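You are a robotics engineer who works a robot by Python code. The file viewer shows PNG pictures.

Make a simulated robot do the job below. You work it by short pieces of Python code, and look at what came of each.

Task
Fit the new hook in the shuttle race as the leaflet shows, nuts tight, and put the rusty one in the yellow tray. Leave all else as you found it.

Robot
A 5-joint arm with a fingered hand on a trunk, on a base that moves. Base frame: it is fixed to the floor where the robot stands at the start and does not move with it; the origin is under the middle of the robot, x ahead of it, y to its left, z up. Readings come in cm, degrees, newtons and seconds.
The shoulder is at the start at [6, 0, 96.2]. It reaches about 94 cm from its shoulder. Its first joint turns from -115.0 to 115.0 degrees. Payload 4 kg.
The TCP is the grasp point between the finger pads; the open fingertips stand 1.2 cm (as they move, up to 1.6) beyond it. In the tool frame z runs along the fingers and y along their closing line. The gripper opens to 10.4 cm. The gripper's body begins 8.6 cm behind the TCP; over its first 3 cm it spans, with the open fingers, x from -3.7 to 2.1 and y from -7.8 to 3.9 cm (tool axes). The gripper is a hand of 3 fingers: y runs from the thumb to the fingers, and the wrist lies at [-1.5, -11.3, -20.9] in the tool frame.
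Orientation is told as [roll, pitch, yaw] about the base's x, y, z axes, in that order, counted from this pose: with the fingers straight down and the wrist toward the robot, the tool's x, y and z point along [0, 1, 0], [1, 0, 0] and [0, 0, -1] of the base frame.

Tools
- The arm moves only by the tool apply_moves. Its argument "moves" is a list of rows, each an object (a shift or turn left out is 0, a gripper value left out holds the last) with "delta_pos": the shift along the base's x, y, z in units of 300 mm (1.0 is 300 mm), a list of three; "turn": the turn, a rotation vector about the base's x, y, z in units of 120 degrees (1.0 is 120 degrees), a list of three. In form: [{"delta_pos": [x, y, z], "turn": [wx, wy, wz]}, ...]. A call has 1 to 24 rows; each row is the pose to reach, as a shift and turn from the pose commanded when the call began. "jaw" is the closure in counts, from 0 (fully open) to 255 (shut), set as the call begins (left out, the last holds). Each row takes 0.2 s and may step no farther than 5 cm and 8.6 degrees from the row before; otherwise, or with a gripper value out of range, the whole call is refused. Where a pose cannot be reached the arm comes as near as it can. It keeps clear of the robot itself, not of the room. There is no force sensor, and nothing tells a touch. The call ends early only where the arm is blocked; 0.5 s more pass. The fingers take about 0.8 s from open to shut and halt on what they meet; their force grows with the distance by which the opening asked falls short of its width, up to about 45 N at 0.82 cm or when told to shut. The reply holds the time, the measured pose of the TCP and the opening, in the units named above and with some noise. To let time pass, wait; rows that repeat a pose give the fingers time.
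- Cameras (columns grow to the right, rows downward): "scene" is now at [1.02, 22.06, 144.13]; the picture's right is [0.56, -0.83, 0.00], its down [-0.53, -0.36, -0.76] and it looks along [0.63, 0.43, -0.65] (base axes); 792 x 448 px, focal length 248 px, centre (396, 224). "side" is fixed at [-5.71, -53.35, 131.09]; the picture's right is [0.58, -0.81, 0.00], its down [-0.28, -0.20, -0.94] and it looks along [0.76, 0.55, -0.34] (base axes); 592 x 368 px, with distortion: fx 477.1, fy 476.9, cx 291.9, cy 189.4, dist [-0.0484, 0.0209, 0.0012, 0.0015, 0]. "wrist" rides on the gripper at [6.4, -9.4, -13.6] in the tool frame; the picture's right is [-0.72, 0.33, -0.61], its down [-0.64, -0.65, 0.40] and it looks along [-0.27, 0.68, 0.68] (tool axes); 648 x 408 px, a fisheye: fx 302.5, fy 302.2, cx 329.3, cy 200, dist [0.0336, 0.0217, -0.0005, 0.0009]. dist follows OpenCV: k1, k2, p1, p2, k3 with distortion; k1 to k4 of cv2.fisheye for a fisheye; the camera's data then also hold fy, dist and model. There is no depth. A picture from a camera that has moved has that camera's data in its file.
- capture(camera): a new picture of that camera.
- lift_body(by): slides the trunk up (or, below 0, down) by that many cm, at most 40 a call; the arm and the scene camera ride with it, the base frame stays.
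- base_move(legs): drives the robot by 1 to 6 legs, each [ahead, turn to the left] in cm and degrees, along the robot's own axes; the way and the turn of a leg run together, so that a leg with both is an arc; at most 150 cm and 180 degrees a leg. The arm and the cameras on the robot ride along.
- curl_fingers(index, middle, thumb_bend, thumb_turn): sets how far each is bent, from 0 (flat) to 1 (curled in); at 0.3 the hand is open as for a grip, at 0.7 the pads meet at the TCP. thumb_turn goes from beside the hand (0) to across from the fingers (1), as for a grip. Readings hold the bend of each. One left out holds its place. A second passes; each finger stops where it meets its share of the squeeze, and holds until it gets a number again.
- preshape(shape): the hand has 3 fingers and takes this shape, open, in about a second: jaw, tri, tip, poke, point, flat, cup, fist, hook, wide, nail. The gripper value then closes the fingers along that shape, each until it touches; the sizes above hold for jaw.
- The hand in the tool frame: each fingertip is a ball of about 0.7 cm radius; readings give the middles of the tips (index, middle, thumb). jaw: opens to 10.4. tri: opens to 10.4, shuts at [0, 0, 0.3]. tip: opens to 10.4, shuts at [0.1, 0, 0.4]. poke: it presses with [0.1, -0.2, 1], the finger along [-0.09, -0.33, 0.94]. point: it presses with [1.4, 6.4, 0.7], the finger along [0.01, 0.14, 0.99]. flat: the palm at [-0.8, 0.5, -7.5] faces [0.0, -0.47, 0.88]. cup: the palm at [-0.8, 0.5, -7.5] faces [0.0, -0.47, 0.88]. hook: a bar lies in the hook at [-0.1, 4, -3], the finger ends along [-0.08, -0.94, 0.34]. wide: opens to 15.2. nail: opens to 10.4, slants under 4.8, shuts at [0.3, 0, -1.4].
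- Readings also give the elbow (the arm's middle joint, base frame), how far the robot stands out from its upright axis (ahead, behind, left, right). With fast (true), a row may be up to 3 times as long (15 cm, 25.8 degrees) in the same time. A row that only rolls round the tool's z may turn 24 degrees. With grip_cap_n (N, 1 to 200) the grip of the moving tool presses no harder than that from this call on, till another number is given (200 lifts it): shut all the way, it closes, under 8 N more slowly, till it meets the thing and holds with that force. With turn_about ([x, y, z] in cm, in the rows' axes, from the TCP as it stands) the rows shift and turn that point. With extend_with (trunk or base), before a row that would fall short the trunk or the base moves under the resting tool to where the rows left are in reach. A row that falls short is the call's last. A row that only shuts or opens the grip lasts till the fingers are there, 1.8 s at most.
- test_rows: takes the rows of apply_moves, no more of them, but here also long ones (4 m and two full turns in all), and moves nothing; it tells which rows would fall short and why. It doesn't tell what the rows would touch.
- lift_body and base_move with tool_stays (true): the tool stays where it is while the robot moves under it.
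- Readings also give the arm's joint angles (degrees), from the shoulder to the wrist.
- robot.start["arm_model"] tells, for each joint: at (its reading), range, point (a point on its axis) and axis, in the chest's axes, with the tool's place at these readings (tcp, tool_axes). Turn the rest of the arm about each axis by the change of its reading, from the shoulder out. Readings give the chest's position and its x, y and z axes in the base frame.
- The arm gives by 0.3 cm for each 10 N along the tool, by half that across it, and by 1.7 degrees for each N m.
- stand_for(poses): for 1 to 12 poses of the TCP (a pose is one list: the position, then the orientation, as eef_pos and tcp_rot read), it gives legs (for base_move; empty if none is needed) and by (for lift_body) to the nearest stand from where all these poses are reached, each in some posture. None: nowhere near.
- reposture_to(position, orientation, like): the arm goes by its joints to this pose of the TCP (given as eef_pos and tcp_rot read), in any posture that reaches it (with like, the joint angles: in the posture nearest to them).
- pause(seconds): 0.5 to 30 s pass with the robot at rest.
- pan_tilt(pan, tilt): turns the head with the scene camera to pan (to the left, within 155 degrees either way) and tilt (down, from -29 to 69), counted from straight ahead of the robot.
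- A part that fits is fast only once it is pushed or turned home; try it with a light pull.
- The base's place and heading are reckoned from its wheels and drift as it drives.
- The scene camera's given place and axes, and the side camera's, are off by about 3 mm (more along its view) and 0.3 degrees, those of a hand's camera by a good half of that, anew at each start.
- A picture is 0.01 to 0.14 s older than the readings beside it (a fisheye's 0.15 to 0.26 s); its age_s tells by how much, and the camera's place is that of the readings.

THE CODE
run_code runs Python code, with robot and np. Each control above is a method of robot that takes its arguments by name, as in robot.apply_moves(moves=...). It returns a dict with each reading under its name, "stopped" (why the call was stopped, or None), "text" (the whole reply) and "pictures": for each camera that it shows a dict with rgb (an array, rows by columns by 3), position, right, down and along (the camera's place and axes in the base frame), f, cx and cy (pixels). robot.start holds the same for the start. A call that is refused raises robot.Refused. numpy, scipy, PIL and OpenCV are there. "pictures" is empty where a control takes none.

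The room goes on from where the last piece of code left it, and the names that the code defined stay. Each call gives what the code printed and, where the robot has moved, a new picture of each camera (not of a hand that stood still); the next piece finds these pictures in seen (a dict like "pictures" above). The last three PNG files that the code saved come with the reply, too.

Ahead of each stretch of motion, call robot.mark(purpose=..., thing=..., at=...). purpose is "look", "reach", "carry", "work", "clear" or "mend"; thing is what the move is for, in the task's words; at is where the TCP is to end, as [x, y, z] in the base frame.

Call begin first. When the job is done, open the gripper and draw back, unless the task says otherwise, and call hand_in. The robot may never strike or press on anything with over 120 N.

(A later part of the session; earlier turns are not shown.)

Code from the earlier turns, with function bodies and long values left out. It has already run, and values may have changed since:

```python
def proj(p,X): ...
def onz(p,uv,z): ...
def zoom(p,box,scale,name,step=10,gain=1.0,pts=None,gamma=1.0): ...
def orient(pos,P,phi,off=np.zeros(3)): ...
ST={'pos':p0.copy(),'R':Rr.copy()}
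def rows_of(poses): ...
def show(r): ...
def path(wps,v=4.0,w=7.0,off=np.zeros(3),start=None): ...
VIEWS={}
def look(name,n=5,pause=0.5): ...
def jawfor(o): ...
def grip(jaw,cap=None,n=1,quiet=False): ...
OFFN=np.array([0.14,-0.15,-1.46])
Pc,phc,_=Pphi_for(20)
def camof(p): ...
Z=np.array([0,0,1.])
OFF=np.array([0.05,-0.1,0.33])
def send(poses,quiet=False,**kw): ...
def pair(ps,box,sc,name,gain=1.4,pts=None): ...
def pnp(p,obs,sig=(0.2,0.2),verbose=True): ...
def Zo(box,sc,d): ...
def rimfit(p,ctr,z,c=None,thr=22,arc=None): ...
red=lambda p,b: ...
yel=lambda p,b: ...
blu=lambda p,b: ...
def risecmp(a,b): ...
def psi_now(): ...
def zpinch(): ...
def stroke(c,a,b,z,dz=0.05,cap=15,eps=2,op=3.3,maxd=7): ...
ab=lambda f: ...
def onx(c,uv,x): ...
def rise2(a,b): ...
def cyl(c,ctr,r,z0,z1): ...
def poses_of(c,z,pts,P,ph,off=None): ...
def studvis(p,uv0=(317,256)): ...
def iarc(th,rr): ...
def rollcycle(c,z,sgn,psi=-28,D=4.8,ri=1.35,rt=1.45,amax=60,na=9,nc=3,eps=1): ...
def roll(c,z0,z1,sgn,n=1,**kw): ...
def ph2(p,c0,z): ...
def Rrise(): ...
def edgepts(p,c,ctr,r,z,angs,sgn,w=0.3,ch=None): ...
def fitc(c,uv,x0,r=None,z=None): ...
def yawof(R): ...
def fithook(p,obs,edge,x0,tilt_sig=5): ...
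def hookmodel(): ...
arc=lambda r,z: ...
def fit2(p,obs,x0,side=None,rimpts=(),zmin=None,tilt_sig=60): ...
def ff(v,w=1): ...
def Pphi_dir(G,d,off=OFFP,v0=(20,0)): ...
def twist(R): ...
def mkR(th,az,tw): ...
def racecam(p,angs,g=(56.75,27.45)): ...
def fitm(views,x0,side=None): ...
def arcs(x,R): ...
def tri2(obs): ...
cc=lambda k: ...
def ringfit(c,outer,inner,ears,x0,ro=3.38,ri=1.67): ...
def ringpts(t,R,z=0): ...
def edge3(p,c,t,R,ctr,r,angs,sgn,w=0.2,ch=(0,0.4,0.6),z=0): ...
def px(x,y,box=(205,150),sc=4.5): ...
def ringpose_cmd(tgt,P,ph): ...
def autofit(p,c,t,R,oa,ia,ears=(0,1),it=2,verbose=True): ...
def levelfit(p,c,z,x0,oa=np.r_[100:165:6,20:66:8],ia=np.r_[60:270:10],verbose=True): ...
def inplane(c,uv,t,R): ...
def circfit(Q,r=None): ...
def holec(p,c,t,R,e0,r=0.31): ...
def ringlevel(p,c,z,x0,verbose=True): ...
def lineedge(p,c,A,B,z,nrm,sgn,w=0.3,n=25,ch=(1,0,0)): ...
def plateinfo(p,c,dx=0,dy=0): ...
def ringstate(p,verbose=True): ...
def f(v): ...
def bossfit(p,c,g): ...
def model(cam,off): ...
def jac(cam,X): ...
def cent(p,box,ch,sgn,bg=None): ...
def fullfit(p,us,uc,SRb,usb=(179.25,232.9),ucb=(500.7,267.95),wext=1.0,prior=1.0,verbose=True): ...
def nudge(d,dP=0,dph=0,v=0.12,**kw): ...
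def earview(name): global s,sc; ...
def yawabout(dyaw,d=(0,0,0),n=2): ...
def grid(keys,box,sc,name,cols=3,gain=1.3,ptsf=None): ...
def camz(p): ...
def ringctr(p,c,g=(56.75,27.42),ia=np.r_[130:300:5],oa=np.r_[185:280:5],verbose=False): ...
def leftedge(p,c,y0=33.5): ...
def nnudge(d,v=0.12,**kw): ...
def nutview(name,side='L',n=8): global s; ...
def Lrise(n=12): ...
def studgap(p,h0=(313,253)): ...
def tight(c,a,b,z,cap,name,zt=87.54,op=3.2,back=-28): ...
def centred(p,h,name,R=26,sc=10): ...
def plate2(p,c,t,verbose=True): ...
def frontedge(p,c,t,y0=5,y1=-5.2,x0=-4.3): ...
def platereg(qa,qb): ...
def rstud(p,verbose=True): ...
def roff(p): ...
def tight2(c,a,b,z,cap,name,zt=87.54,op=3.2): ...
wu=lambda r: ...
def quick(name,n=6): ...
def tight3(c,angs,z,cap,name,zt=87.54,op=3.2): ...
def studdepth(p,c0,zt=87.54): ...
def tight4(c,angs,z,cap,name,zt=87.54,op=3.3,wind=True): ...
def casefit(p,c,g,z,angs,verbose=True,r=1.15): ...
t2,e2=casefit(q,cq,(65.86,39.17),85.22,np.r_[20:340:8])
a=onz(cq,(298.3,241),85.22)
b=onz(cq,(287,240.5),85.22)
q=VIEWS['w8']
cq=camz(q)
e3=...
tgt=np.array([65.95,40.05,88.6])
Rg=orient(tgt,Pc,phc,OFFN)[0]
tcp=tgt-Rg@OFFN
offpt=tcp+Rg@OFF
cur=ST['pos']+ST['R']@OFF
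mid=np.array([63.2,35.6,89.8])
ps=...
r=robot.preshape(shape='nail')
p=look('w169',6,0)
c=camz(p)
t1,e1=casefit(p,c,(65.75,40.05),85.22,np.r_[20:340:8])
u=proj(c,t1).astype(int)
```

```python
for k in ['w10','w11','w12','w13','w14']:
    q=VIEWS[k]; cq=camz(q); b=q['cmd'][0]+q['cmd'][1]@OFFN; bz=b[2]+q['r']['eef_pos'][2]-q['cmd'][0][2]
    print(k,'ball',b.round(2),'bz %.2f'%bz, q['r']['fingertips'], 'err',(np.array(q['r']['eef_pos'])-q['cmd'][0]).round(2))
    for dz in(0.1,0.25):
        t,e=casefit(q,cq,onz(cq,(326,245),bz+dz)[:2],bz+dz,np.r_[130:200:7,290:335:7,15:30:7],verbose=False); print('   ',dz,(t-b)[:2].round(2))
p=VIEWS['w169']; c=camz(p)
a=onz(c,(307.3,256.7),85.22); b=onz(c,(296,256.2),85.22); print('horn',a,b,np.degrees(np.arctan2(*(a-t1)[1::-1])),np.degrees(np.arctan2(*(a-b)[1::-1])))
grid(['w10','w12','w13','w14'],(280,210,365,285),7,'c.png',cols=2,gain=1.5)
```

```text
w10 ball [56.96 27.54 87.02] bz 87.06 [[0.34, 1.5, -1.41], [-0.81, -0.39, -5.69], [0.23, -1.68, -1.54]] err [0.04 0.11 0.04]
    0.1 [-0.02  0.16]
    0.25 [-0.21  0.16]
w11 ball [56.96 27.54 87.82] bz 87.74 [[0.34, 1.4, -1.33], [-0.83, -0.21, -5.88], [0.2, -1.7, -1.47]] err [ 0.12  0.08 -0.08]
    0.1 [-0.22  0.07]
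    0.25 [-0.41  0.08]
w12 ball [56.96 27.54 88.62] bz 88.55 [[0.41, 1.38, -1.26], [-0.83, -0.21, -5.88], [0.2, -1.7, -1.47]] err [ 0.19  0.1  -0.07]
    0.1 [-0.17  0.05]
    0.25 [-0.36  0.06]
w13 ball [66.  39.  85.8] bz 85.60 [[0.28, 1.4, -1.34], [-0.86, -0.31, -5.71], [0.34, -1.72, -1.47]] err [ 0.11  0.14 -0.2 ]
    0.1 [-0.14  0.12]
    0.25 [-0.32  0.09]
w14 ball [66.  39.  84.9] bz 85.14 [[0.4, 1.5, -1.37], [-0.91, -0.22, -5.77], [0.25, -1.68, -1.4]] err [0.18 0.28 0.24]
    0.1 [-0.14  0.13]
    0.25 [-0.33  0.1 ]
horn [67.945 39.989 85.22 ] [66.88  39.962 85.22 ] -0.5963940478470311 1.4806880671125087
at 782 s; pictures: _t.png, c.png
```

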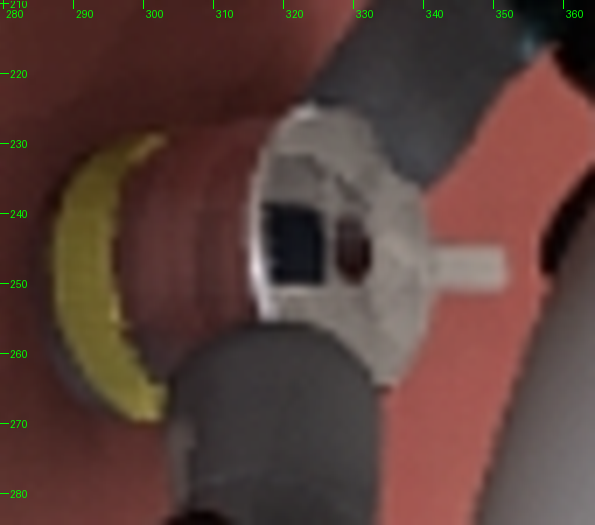

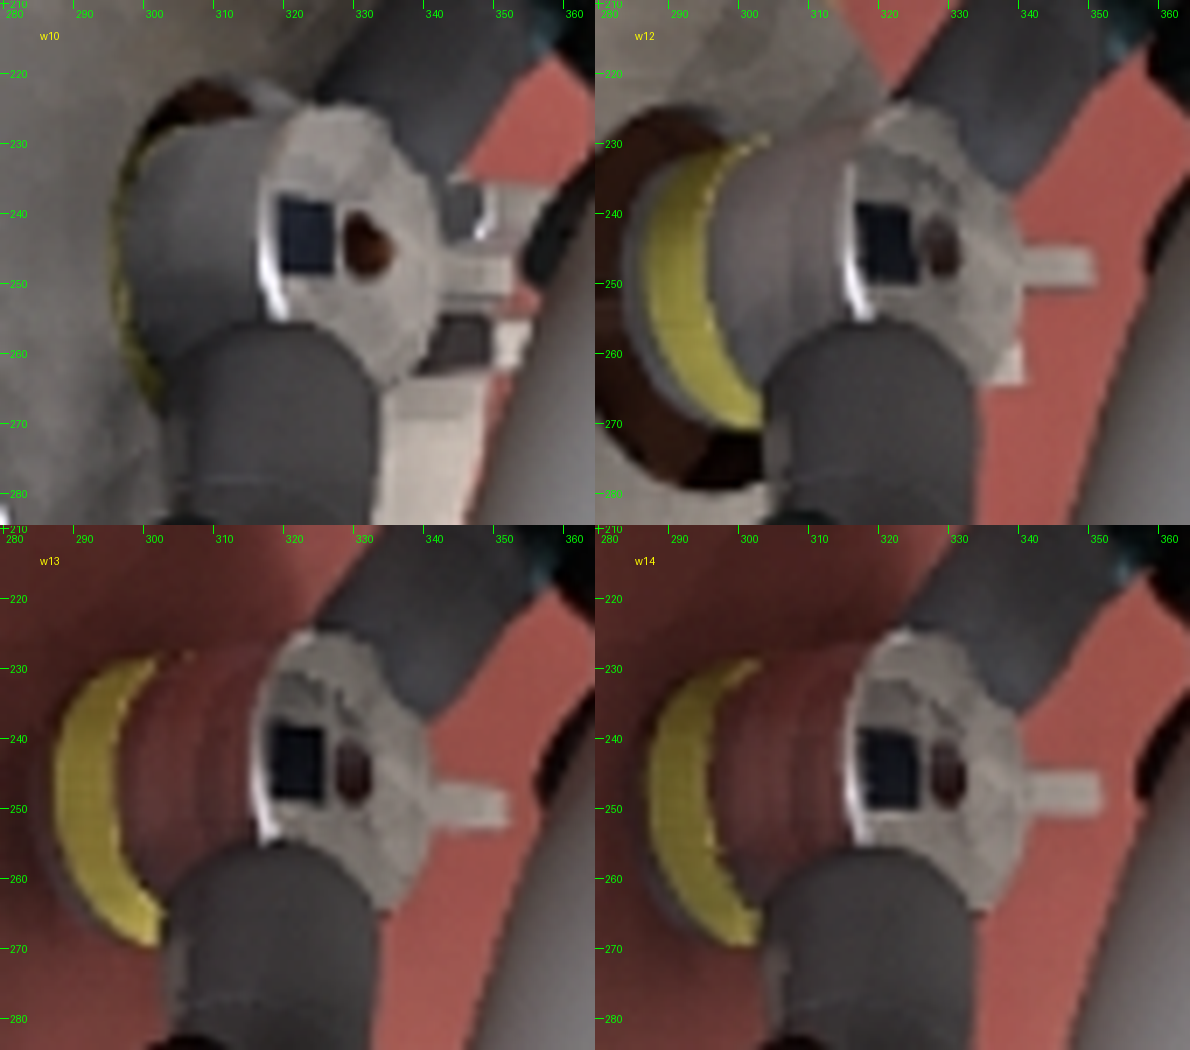

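```python
nT=OFFN.copy()
send(path([((65.76,39.92,86.2),Pc,phc,0.6)],off=OFFN),jaw=jawfor(3.3),grip_cap_n=12)
p=look('w170',6,0.5); c=camz(p)
t1,e1=casefit(p,c,(65.61,40.01),85.22,np.r_[20:200:8,290:340:8])
u=proj(c,t1).astype(int)
zoom(p,(u[0]-45,u[1]-45,u[0]+55,u[1]+45),9,'a.png',step=5,gain=1.3,pts=e1)
```

```text
{'stopped': None, 'time': 785.3, 'eef_pos': [66.46, 39.87, 84.79], 'tcp_rot': [-16.0, 0.1, 53.5], 'opening': 3.8, 'bend': [0.68, 0.93, 0.44, 1.0], 'fingertips': [[0.18, 2.4, -1.45], [-0.93, -0.27, -4.62], [0.14, -2.56, -1.5]], 'joint angles': [-33.5, 45.3, 0.0, 70.6, 0.0, 24.2, -25.4], 'chest position': [0.03, 0.07, 96.24]}
 err pos [ 0.181  0.147 -0.044] rot [-0.129 -0.007 -0.02 ]
{'stopped': None, 'time': 785.8, 'eef_pos': [66.46, 39.86, 84.8], 'tcp_rot': [-16.0, 0.1, 53.5], 'opening': 3.38, 'bend': [0.69, 0.93, 0.49, 1.0], 'fingertips': [[0.18, 2.4, -1.45], [-0.91, -0.44, -4.72], [0.08, -2.44, -1.52]], 'joint angles': [-33.5, 45.3, 0.0, 70.6, 0.0, 24.2, -25.4], 'chest position': [0.02, 0.07, 96.24]}
 err pos [ 0.181  0.137 -0.034] rot [-0.129 -0.007 -0.02 ]
 cam in cmd tool [  6.325  -9.173 -13.352]
case [65.687 39.949 85.22 ] free r 1.157 ctr [65.687 39.945] res 0.026
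at 786 s; pictures: scene, wrist, side, a.png
```

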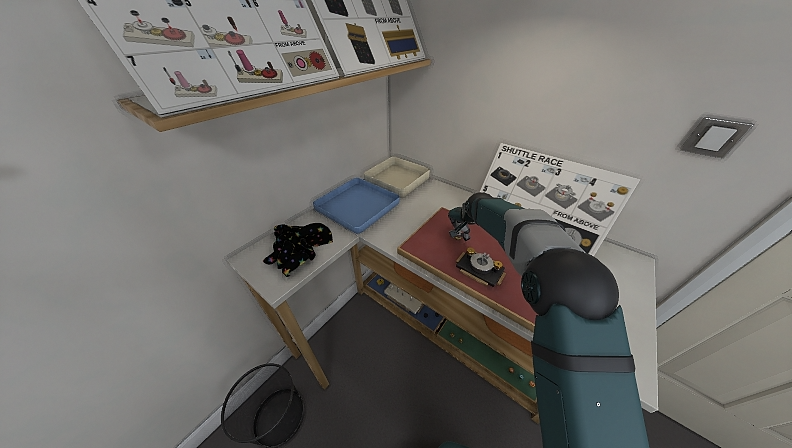

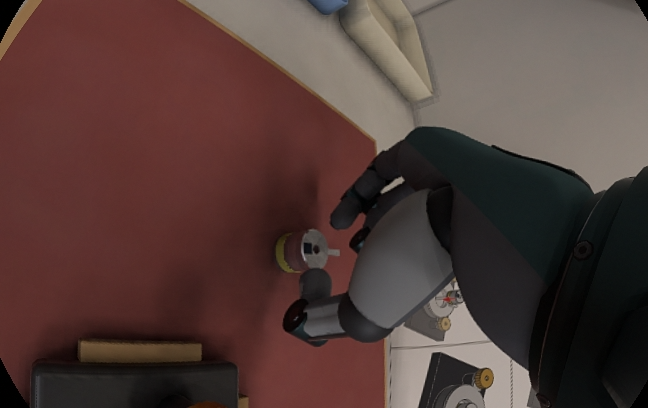

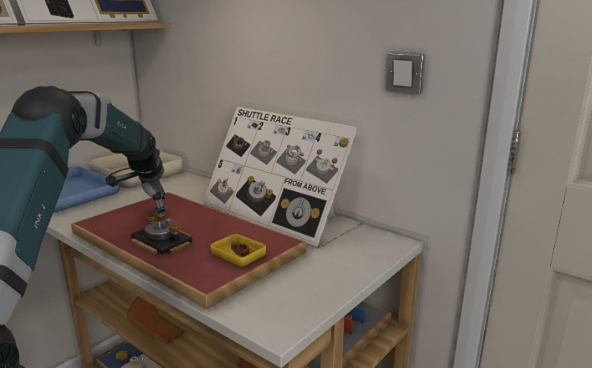

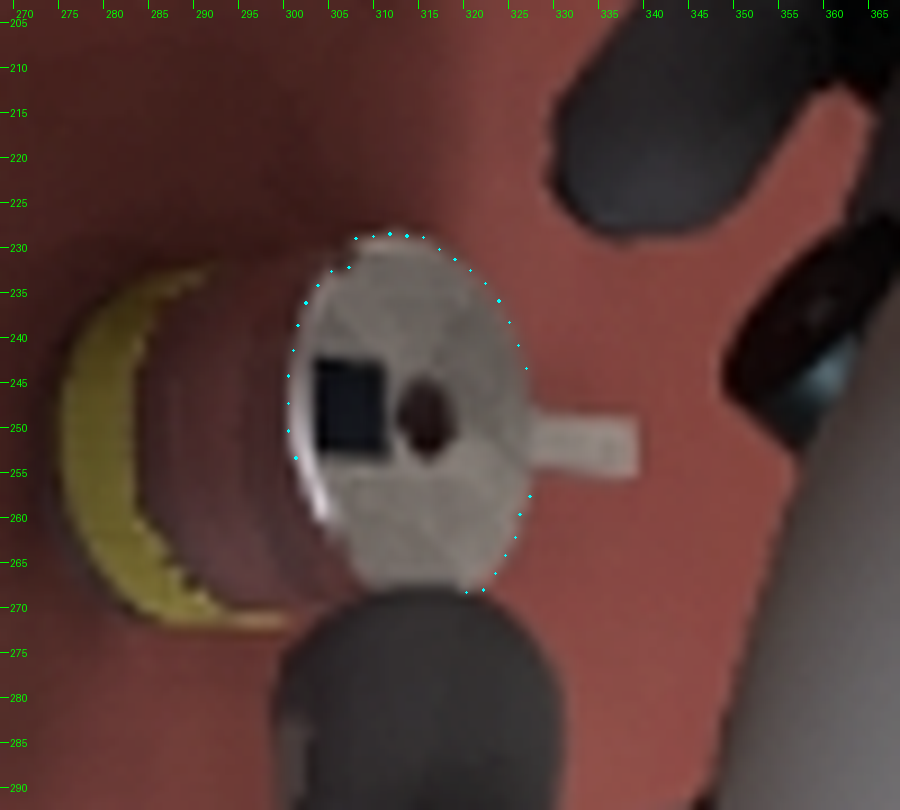

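```python
send(path([((65.82,39.86,85.03),Pc,phc,0.4)],off=OFFN),quiet=True)
p0=quick('w171',5); c=camz(p0)
t1,e1=casefit(p0,c,(65.68,39.95),85.22,np.r_[20:200:8,300:340:8]); print(np.array(ST['r']['eef_pos'])-ST['pos'])
if np.linalg.norm(t1[:2]-[65.68,39.96])<0.2:
    grip(255,12,n=2)
    p=look('w172',6,0.5)
pair([p0,p],(275,205,365,290),8,'a.png',gain=1.5)
```

```text
case [65.363 39.897 85.22 ] free r 1.116 ctr [65.347 39.914] res 0.057
[ 0.211  0.108 -0.174]
at 787 s; pictures: scene, wrist, side, _t.png, a.png
```

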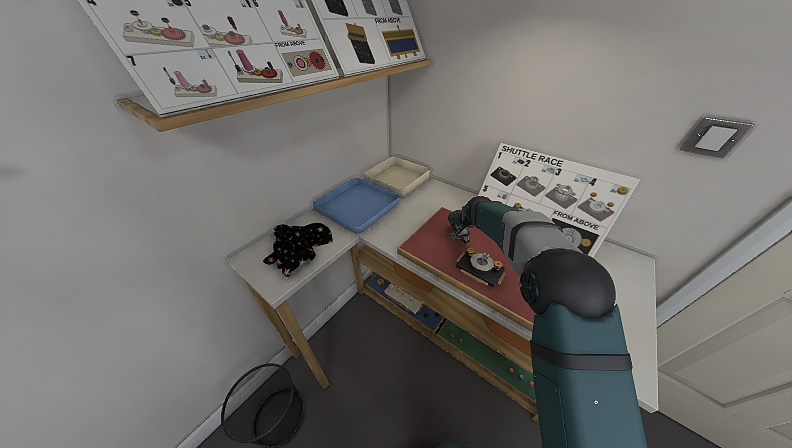

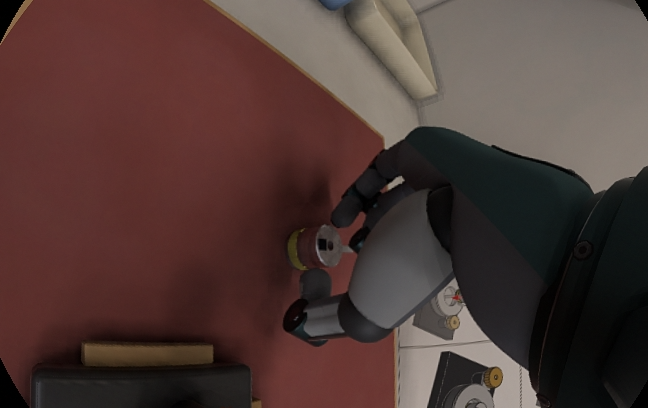

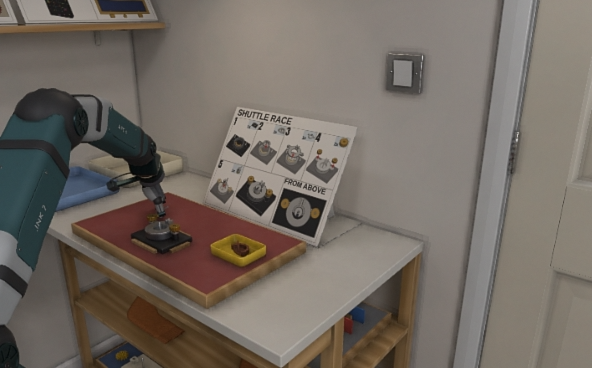

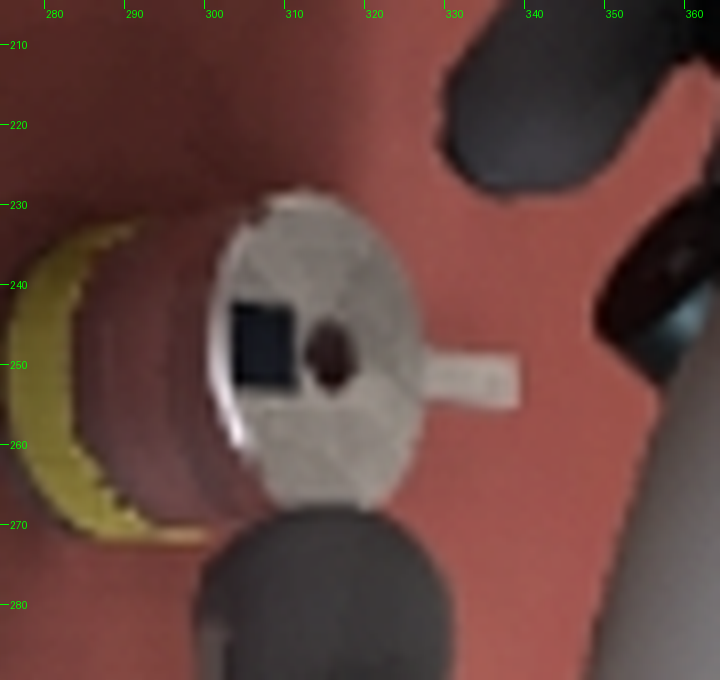

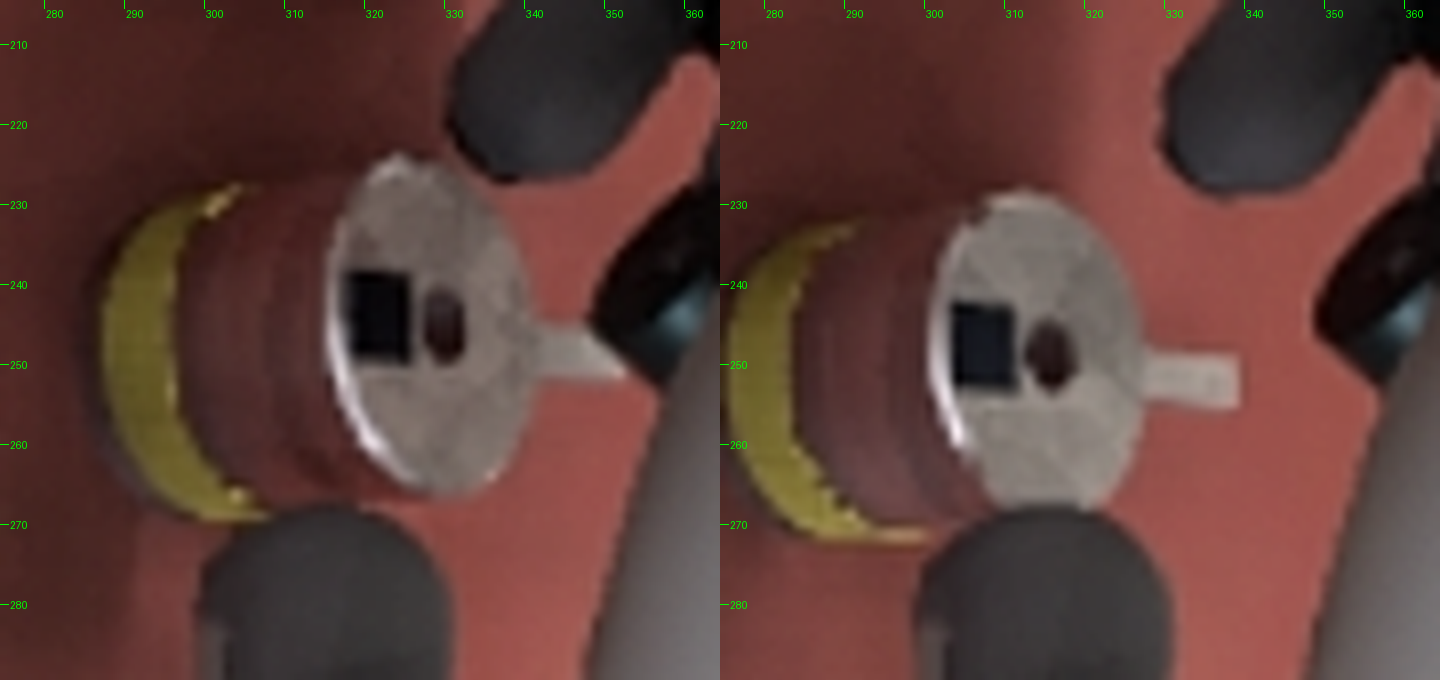

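```python
rr=[robot.capture(camera='wrist') for _ in range(6)]
print([k for k in rr[0].keys()])
try: print(np.mean([r['eef_pos'] for r in rr],0)-ST['pos'])
except Exception as e: print(e)
p0=quick('w171b',8)
print(ST['R'].T@(p0['position']-ST['pos']), ST['R'].T@(VIEWS['w170']['position']-VIEWS['w170']['cmd'][0]), p0['position']-camof(p0)['position'], VIEWS['w170']['position']-camof(VIEWS['w170'])['position'])
c=camof(p0)
t1,e1=casefit(p0,c,(65.6,39.92),85.22,np.r_[20:200:8,230:340:8])
# plate corner as a fixed reference between the two views
zoom(p0,(275,205,365,290),9,'a.png',gain=1.5,pts=e1)
print(tri2([(camof(p0),(330,245.3)),(camz(VIEWS['w170']),(315.8,249)),(camz(VIEWS['w169']),(282,253.8))]))
```

```text
['stopped', 'text', 'taken', 'pictures']
'eef_pos'
[  6.382  -9.246 -13.358] [  6.315  -9.185 -13.349] [-0.051  0.304 -0.126] [ 0.037  0.329 -0.116]
case [65.581 39.963 85.22 ] free r 1.136 ctr [65.575 39.956] res 0.041
[65.737 39.985 85.181]
at 787 s; pictures: a.png
```

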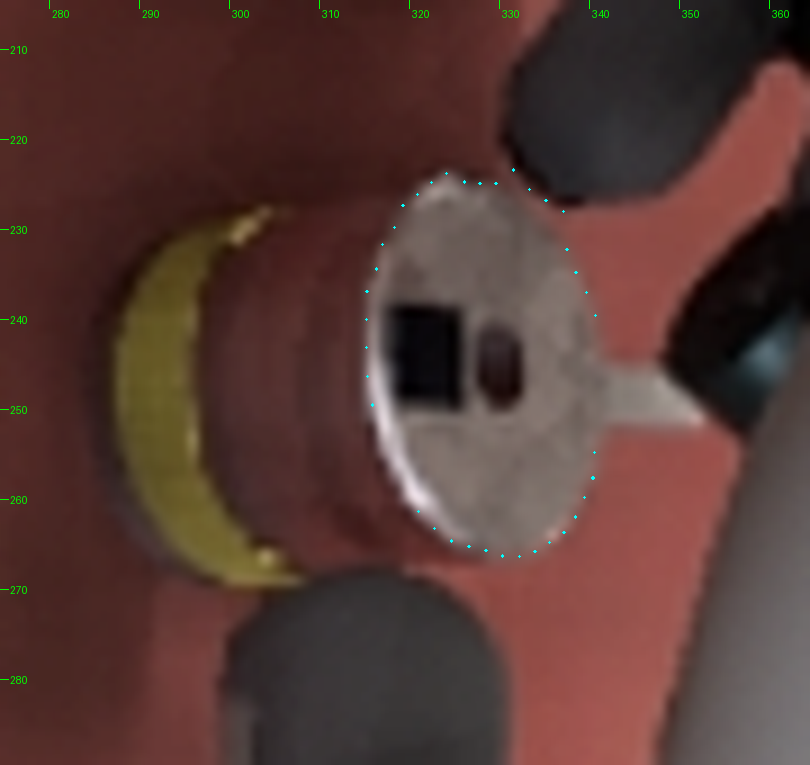

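```python
grip(255,12,n=2)
p=look('w172',6,0.5)
pair([VIEWS['w14'],p],(275,205,365,290),8,'a.png',gain=1.5)
```

```text
{'stopped': None, 'time': 788.6, 'eef_pos': [66.54, 39.78, 83.54], 'tcp_rot': [-16.0, 0.1, 53.5], 'opening': 1.74, 'bend': [0.73, 0.98, 0.5, 1.0], 'fingertips': [[0.34, 1.45, -1.36], [-0.86, -0.43, -5.35], [0.32, -1.61, -1.46]], 'joint angles': [-33.5, 46.0, 0.0, 71.3, 0.0, 22.8, -25.4], 'chest position': [0.02, 0.07, 96.24]}
 err pos [ 0.201  0.118 -0.124] rot [-0.129 -0.007  0.046]
{'stopped': None, 'time': 789.1, 'eef_pos': [66.53, 39.78, 83.54], 'tcp_rot': [-16.0, 0.1, 53.5], 'opening': 1.73, 'bend': [0.73, 1.0, 0.5, 1.0], 'fingertips': [[0.34, 1.45, -1.36], [-0.89, -0.23, -5.74], [0.32, -1.61, -1.46]], 'joint angles': [-33.5, 46.0, 0.0, 71.3, 0.0, 22.8, -25.4], 'chest position': [0.02, 0.07, 96.24]}
 err pos [ 0.191  0.118 -0.124] rot [-0.129 -0.007  0.046]
 cam in cmd tool [  6.394  -9.264 -13.403]
at 789 s; pictures: scene, wrist, side, _t.png, a.png
```

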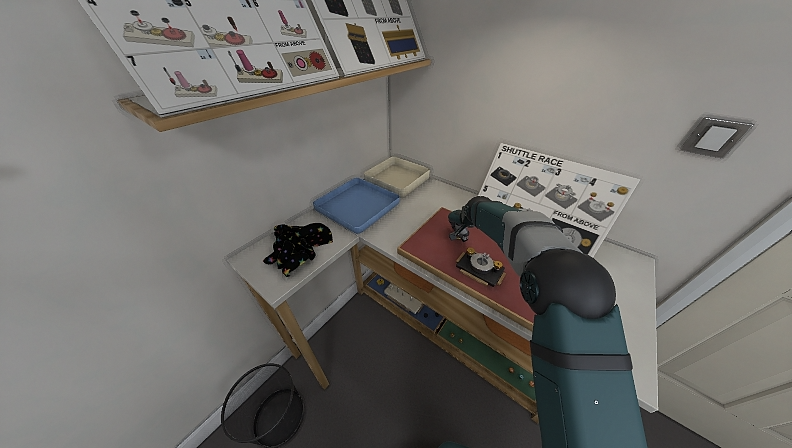

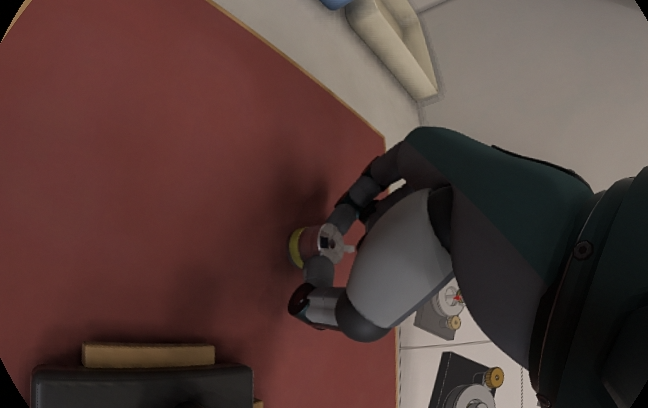

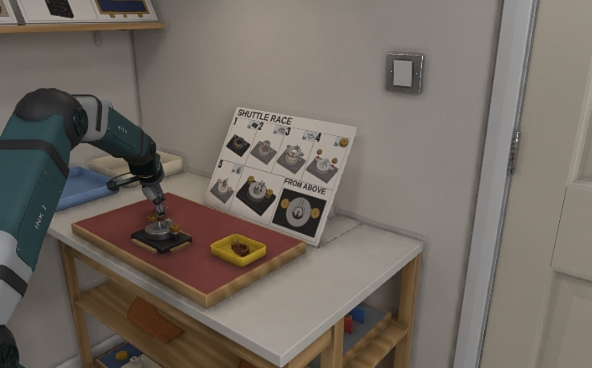

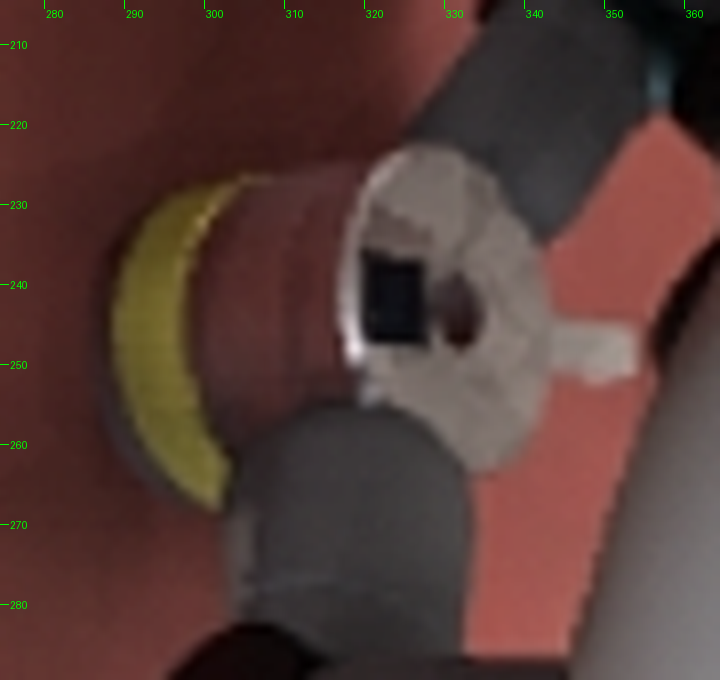

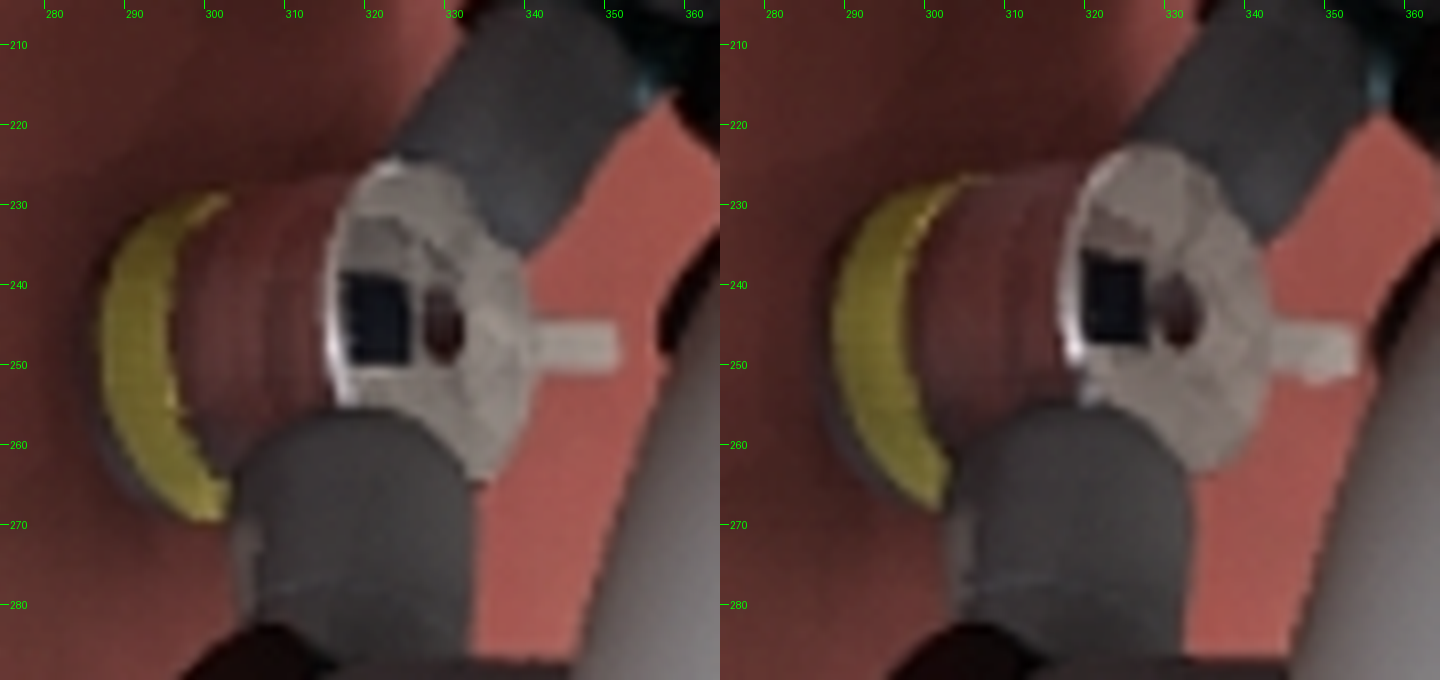

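```python
from scipy.ndimage import gaussian_filter, map_coordinates
def yel(p):
    a=p['rgb'].astype(float); return gaussian_filter(a[...,1]-a[...,2],0.5)
def bandedges(p,c,T,Rm,angs,r=1.15,z0=-2.7,z1=-1.0):
    "upper and lower edge of the yellow band along side lines of the case; returns pixel lists"
    g=yel(p); up=[];lo=[]; zz=np.linspace(z0,z1,120)
    for a in np.radians(angs):
        X=np.c_[np.full(len(zz),r*np.cos(a)),np.full(len(zz),r*np.sin(a)),zz]@Rm.T+T; uv=proj(c,X)
        v=map_coordinates(g,[uv[:,1],uv[:,0]],order=3); d=np.gradient(v); k=np.argmax(v)
        i=np.argmax(d[:k+1]); j=k+np.argmin(d[k:]); lo.append(np.r_[uv[i],zz[i]]); up.append(np.r_[uv[j],zz[j]])
    return np.array(up),np.array(lo)
for k,g,cf in [('w169',(65.61,40.01),camz),('w170',(65.687,39.949),camz),('w171b',(65.58,39.96),camof)]:
    p=VIEWS[k]; c=cf(p); t,e=casefit(p,c,g,85.22,np.r_[20:60:8,110:200:8,290:340:8],verbose=True)
    up,lo=bandedges(p,c,t,np.eye(3),np.r_[120:235:10]); print(k,up[:,2].round(2),lo[:,2].round(2))
p=VIEWS['w172']; c=camz(p); t,e=casefit(p,c,(65.55,40.0),85.22,np.r_[15:30:5,110:190:8,290:340:8],verbose=True)
up,lo=bandedges(p,c,t,np.eye(3),np.r_[120:235:10]); print(up[:,2].round(2),lo[:,2].round(2))
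zoom(p,(275,205,365,290),9,'a.png',gain=1.5,pts=np.r_[e,up[:,:2],lo[:,:2]])
```

```text
case [65.611 39.998 85.22 ] free r 1.131 ctr [65.611 40.009] res 0.026
w169 [-1.47 -1.26 -1.44 -1.37 -1.34 -1.34 -1.31 -1.33 -1.26 -1.31 -1.33 -1.27] [-2.11 -2.09 -2.06 -2.06 -2.03 -2.03 -1.96 -1.99 -1.94 -1.94 -1.94 -1.91]
case [65.69  39.959 85.22 ] free r 1.160 ctr [65.69  39.956] res 0.027
w170 [-1.19 -1.46 -1.37 -1.36 -1.37 -1.34 -1.33 -1.36 -1.4  -1.39 -1.37 -1.37] [-2.04 -2.11 -2.01 -1.99 -1.99 -1.99 -2.01 -2.   -2.   -2.   -2.   -2.01]
case [65.578 39.951 85.22 ] free r 1.135 ctr [65.575 39.953] res 0.034
w171b [-1.3  -1.19 -1.4  -1.36 -1.33 -1.31 -1.34 -1.31 -1.34 -1.36 -1.37 -1.36] [-2.04 -1.96 -1.94 -1.96 -1.99 -1.97 -1.97 -1.99 -1.96 -1.97 -1.96 -1.97]
case [65.592 40.044 85.22 ] free r 1.130 ctr [65.598 40.056] res 0.028
[-1.1  -1.29 -1.29 -1.26 -1.31 -1.34 -1.33 -1.36 -1.36 -1.37 -1.39 -1.41] [-2.03 -1.94 -1.94 -1.99 -1.97 -1.97 -1.99 -1.99 -2.   -1.99 -1.99 -1.99]
at 789 s; pictures: a.png
```

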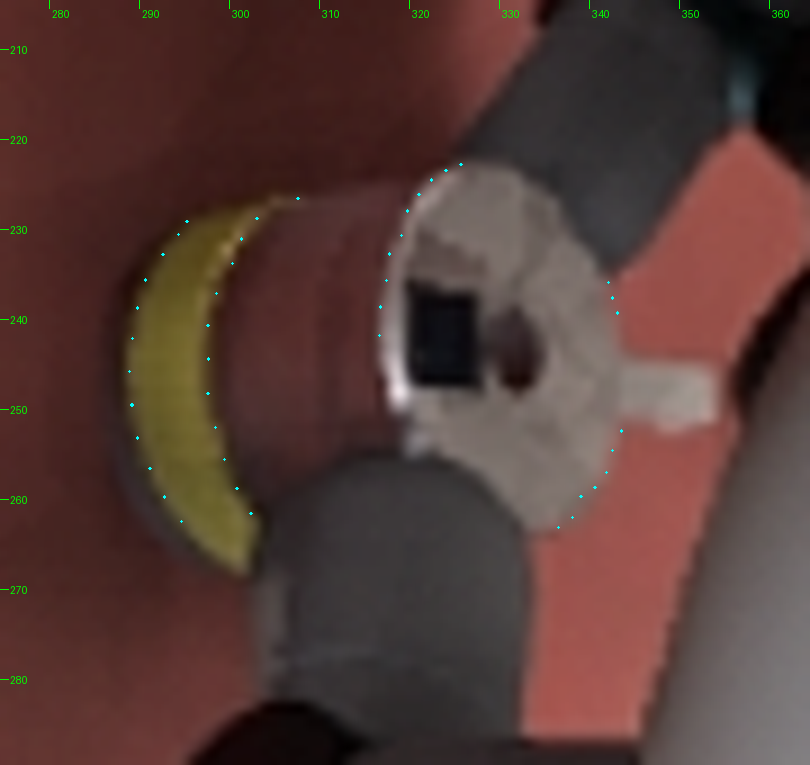

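```python
p=VIEWS['w172']; tcpa=p['cmd'][0]+Z*(p['r']['eef_pos'][2]-p['cmd'][0][2])
CT=p['cmd'][1].T@(t-tcpa); CAX=p['cmd'][1].T@Z; print(CT,CAX)
nT=CT.copy(); cur=ST['pos']+ST['R']@nT; print(cur)
goal=np.array([56.47,28.54,90.9])
Rg=orient(goal,Pc,phc,nT)[0]
robot.mark(purpose='carry',thing='bobbin case',at=[float(v) for v in (np.array([56.47,28.54,87.25])-Rg@nT).round(1)])
ps=path([(cur+[0,0,0.8],None,None,0.8),(cur+[-0.1,-0.1,2.0],None,None,1.3),((64.6,38.8,89.5),None,None,1.5),((62.0,35.5,90.9),None,None,2.2),((57.4,29.7,90.9),None,None,2.0),(goal,None,None,0.8)],off=nT)
print(len(ps)); send(ps)
p=look('w173',8,0.6); c=camz(p)
zoom(p,(225,190,375,300),7,'a.png',gain=1.4)
rc,e=ringctr(p,c,g=(56.49,28.54),ia=np.r_[100:260:5],verbose=True)
zoom(p,(225,190,375,300),7,'b.png',gain=1.4,pts=e)
```

```text
[ 0.335 -0.139 -1.843] [-0.274 -0.    -0.962]
[65.592 40.044 85.344]
13
{'stopped': None, 'time': 792.2, 'eef_pos': [57.37, 28.22, 89.13], 'tcp_rot': [-15.9, 0.0, 48.9], 'opening': 1.71, 'bend': [0.73, 1.0, 0.5, 1.0], 'fingertips': [[0.34, 1.45, -1.36], [-0.89, -0.23, -5.74], [0.32, -1.61, -1.46]], 'joint angles': [-29.0, 20.0, 0.0, 104.8, 0.0, 15.3, -25.2], 'chest position': [0.03, 0.08, 96.24]}
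 err pos [ 0.185  0.119 -0.09 ] rot [ 0.012  0.013 -0.05 ]
{'stopped': None, 'time': 792.8, 'eef_pos': [57.38, 28.21, 89.14], 'tcp_rot': [-15.9, 0.0, 48.9], 'opening': 1.71, 'bend': [0.73, 1.0, 0.5, 1.0], 'fingertips': [[0.34, 1.45, -1.36], [-0.89, -0.23, -5.74], [0.32, -1.61, -1.46]], 'joint angles': [-29.0, 20.0, 0.0, 104.7, 0.0, 15.4, -25.2], 'chest position': [0.02, 0.06, 96.24]}
 err pos [ 0.195  0.109 -0.08 ] rot [ 0.012  0.013 -0.05 ]
 cam in cmd tool [  6.411  -9.141 -13.454]
ring [56.541 28.492] r free 1.607 res 0.019
at 793 s; pictures: scene, wrist, side, a.png, b.png
```

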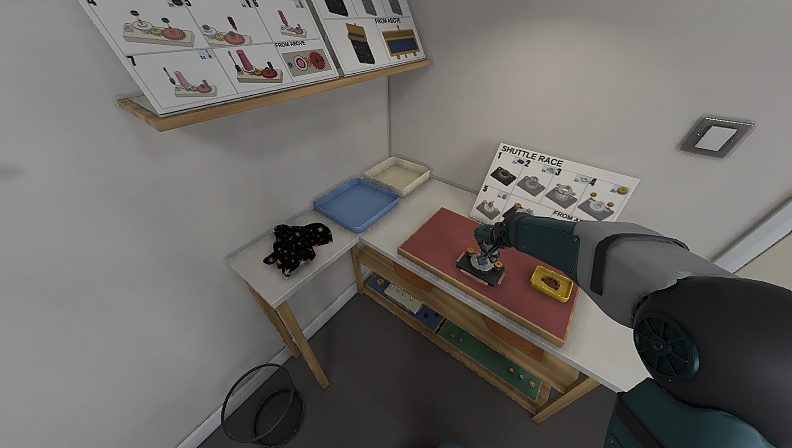

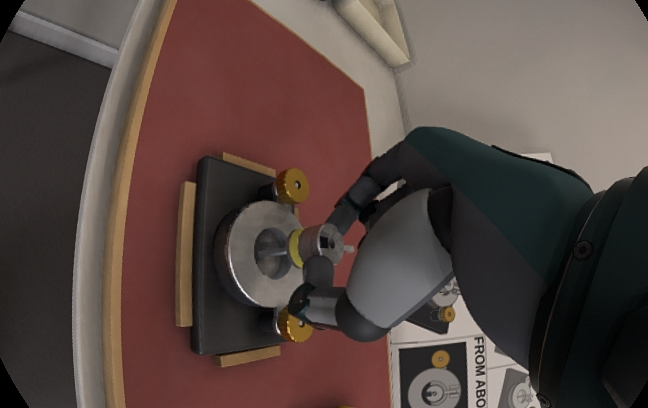

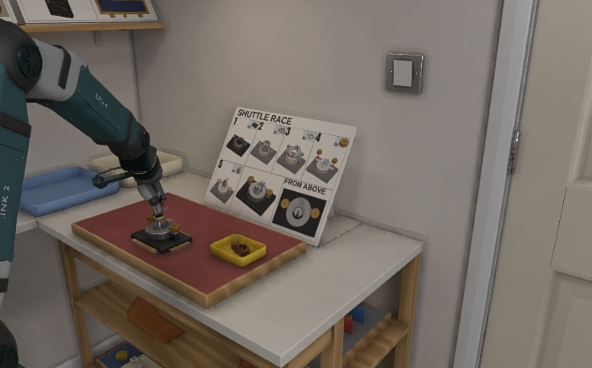

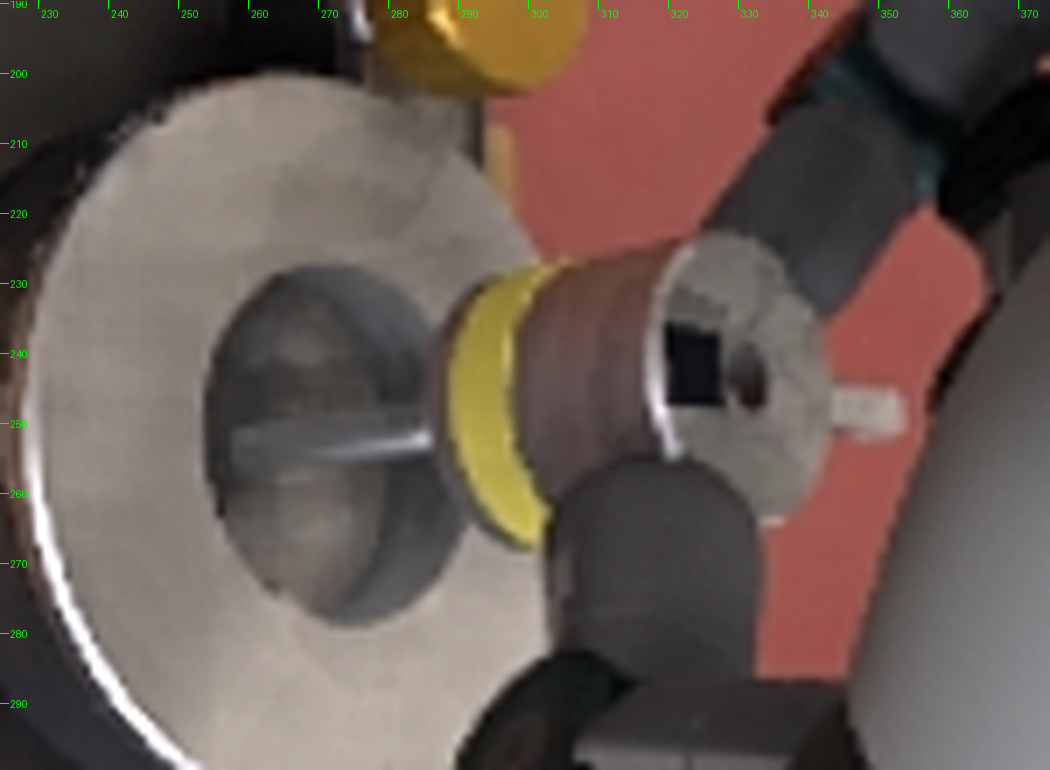

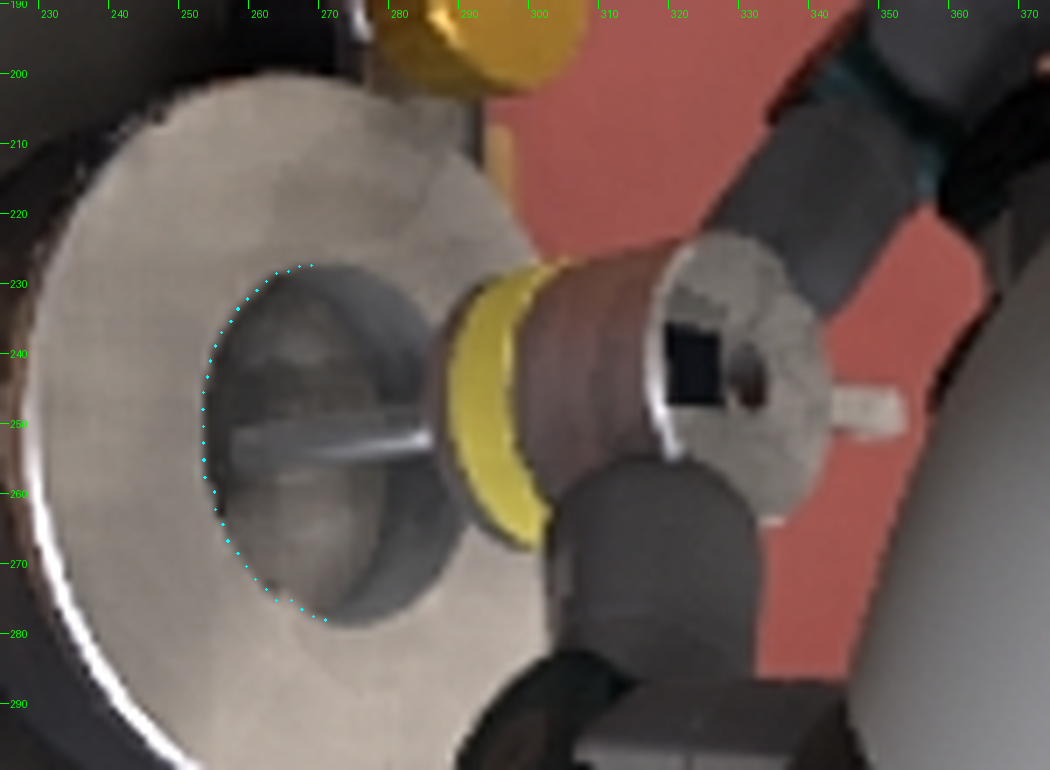

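```python
p=VIEWS['w173']; c=camz(p)
rc,e=ringctr(p,c,g=(56.54,28.49),ia=np.r_[50:225:5,262:320:5],verbose=True)
tcpa=p['cmd'][0]+Z*(p['r']['eef_pos'][2]-p['cmd'][0][2]); T=tcpa+p['cmd'][1]@CT; print('case top pred',T)
tt,e2=casefit(p,c,T[:2],T[2],np.r_[15:30:5,110:190:8,290:340:8])
up,lo=bandedges(p,c,tt,np.eye(3),np.r_[120:235:10]); print(up[:,2].round(2),lo[:,2].round(2))
# pin edges by columns
g=gaussian_filter(p['rgb'].astype(float).mean(2),0.4)
for u in (262,266,270,274,278,281,284):
    print(u,np.round(g[244:260,u]).astype(int))
axis=np.array([[rc[0],rc[1],z] for z in np.arange(85.0,87.6,0.25)])
zoom(p,(245,220,315,285),14,'a.png',gain=1.7,step=5,pts=np.r_[proj(c,axis),e,proj(c,tt-[0,0,2.29])[None]])
print(proj(c,axis).round(1))
```

```text
ring [56.534 28.484] r free 1.627 res 0.015
case top pred [56.47 28.54 90.82]
case [56.435 28.501 90.82 ] free r 1.144 ctr [56.433 28.502] res 0.020
[-1.33 -1.33 -1.27 -1.34 -1.3  -1.3  -1.33 -1.33 -1.36 -1.33 -1.36 -1.44] [-2.07 -1.93 -1.97 -1.96 -1.94 -1.97 -1.97 -1.96 -1.96 -1.96 -1.94 -1.96]
262 [37 38 37 37 38 40 48 57 59 57 54 54 53 53 53 51]
266 [43 43 44 48 52 51 60 60 60 61 61 61 64 69 76 69]
270 [50 47 49 50 52 57 56 58 61 63 72 67 66 70 69 69]
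274 [48 46 47 49 54 60 59 59 64 73 84 72 59 57 59 60]
278 [41 42 44 48 54 59 58 60 73 95 85 63 48 49 50 51]
281 [ 39  37  35  40  51  50  51  61  80 106  79  51  35  37  37  37]
284 [ 37  37  39  45  51  50  54  81 123 116  69  40  35  38  40  41]
[[261.  254.6]
 [263.5 254.3]
 [266.  253.9]
 [268.5 253.6]
 [271.1 253.2]
 [273.8 252.9]
 [276.5 252.5]
 [279.2 252.1]
 [282.  251.7]
 [284.8 251.3]
 [287.7 250.9]]
at 793 s; pictures: a.png
```

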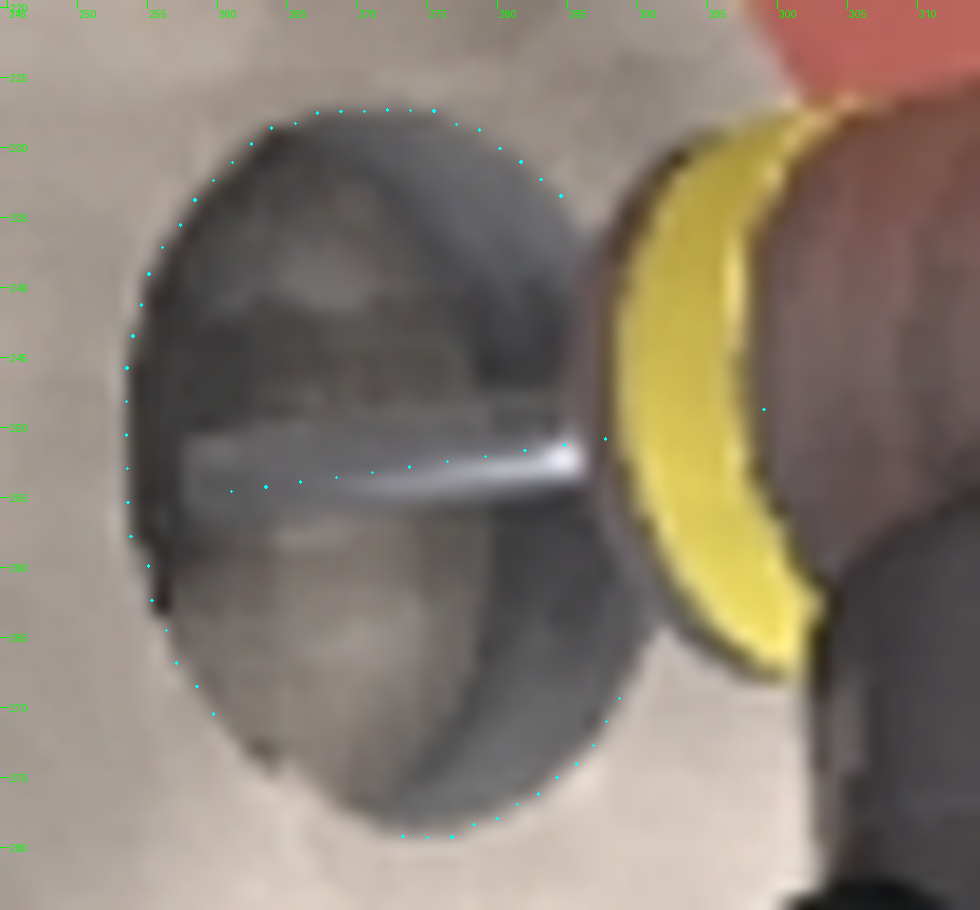

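```python
def cstate(name,pause=0.5,n=6,ia=np.r_[110:225:5]):
    p=look(name,n,pause); c=camz(p)
    tcpa=p['cmd'][0]+Z*(p['r']['eef_pos'][2]-p['cmd'][0][2]); T=tcpa+p['cmd'][1]@CT
    rc,e=ringctr(p,c,g=(56.53,28.49),ia=ia,verbose=True)
    tt,e2=casefit(p,c,T[:2],T[2],np.r_[15:30:5,110:190:8,290:340:8])
    up,lo=bandedges(p,c,tt,np.eye(3),np.r_[140:225:10]); print('pred',T.round(2),'band',up[:,2].round(2),lo[:,2].round(2))
    zoom(p,(255,200,370,295),8,'a.png',gain=1.5,pts=np.r_[e,e2])
    return p
send(path([((56.50,28.56,89.95),None,None,0.5),((56.50,28.56,89.25),None,None,0.2)],off=nT),quiet=True)
p=cstate('w174')
```

```text
{'stopped': None, 'time': 794.7, 'eef_pos': [57.27, 28.25, 87.5], 'tcp_rot': [-15.9, 0.0, 48.9], 'opening': 1.7, 'bend': [0.73, 1.0, 0.5, 1.0], 'fingertips': [[0.34, 1.51, -1.47], [-0.89, -0.23, -5.74], [0.1, -1.68, -1.45]], 'joint angles': [-28.9, 21.4, 0.0, 105.6, 0.0, 13.1, -25.3], 'chest position': [0.02, 0.06, 96.24]}
 err pos [ 0.055  0.129 -0.07 ] rot [ 0.012  0.013 -0.052]
 cam in cmd tool [  6.335  -9.237 -13.464]
ring [56.497 28.517] r free 1.651 res 0.012
case [56.508 28.557 89.18 ] free r 1.113 ctr [56.5   28.586] res 0.039
pred [56.5  28.56 89.18] band [-1.3  -1.3  -1.34 -1.33 -1.33 -1.34 -1.36 -1.31 -1.34] [-1.96 -1.99 -1.96 -1.96 -1.99 -1.97 -1.97 -1.97 -1.97]
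at 795 s; pictures: scene, wrist, side, a.png
```

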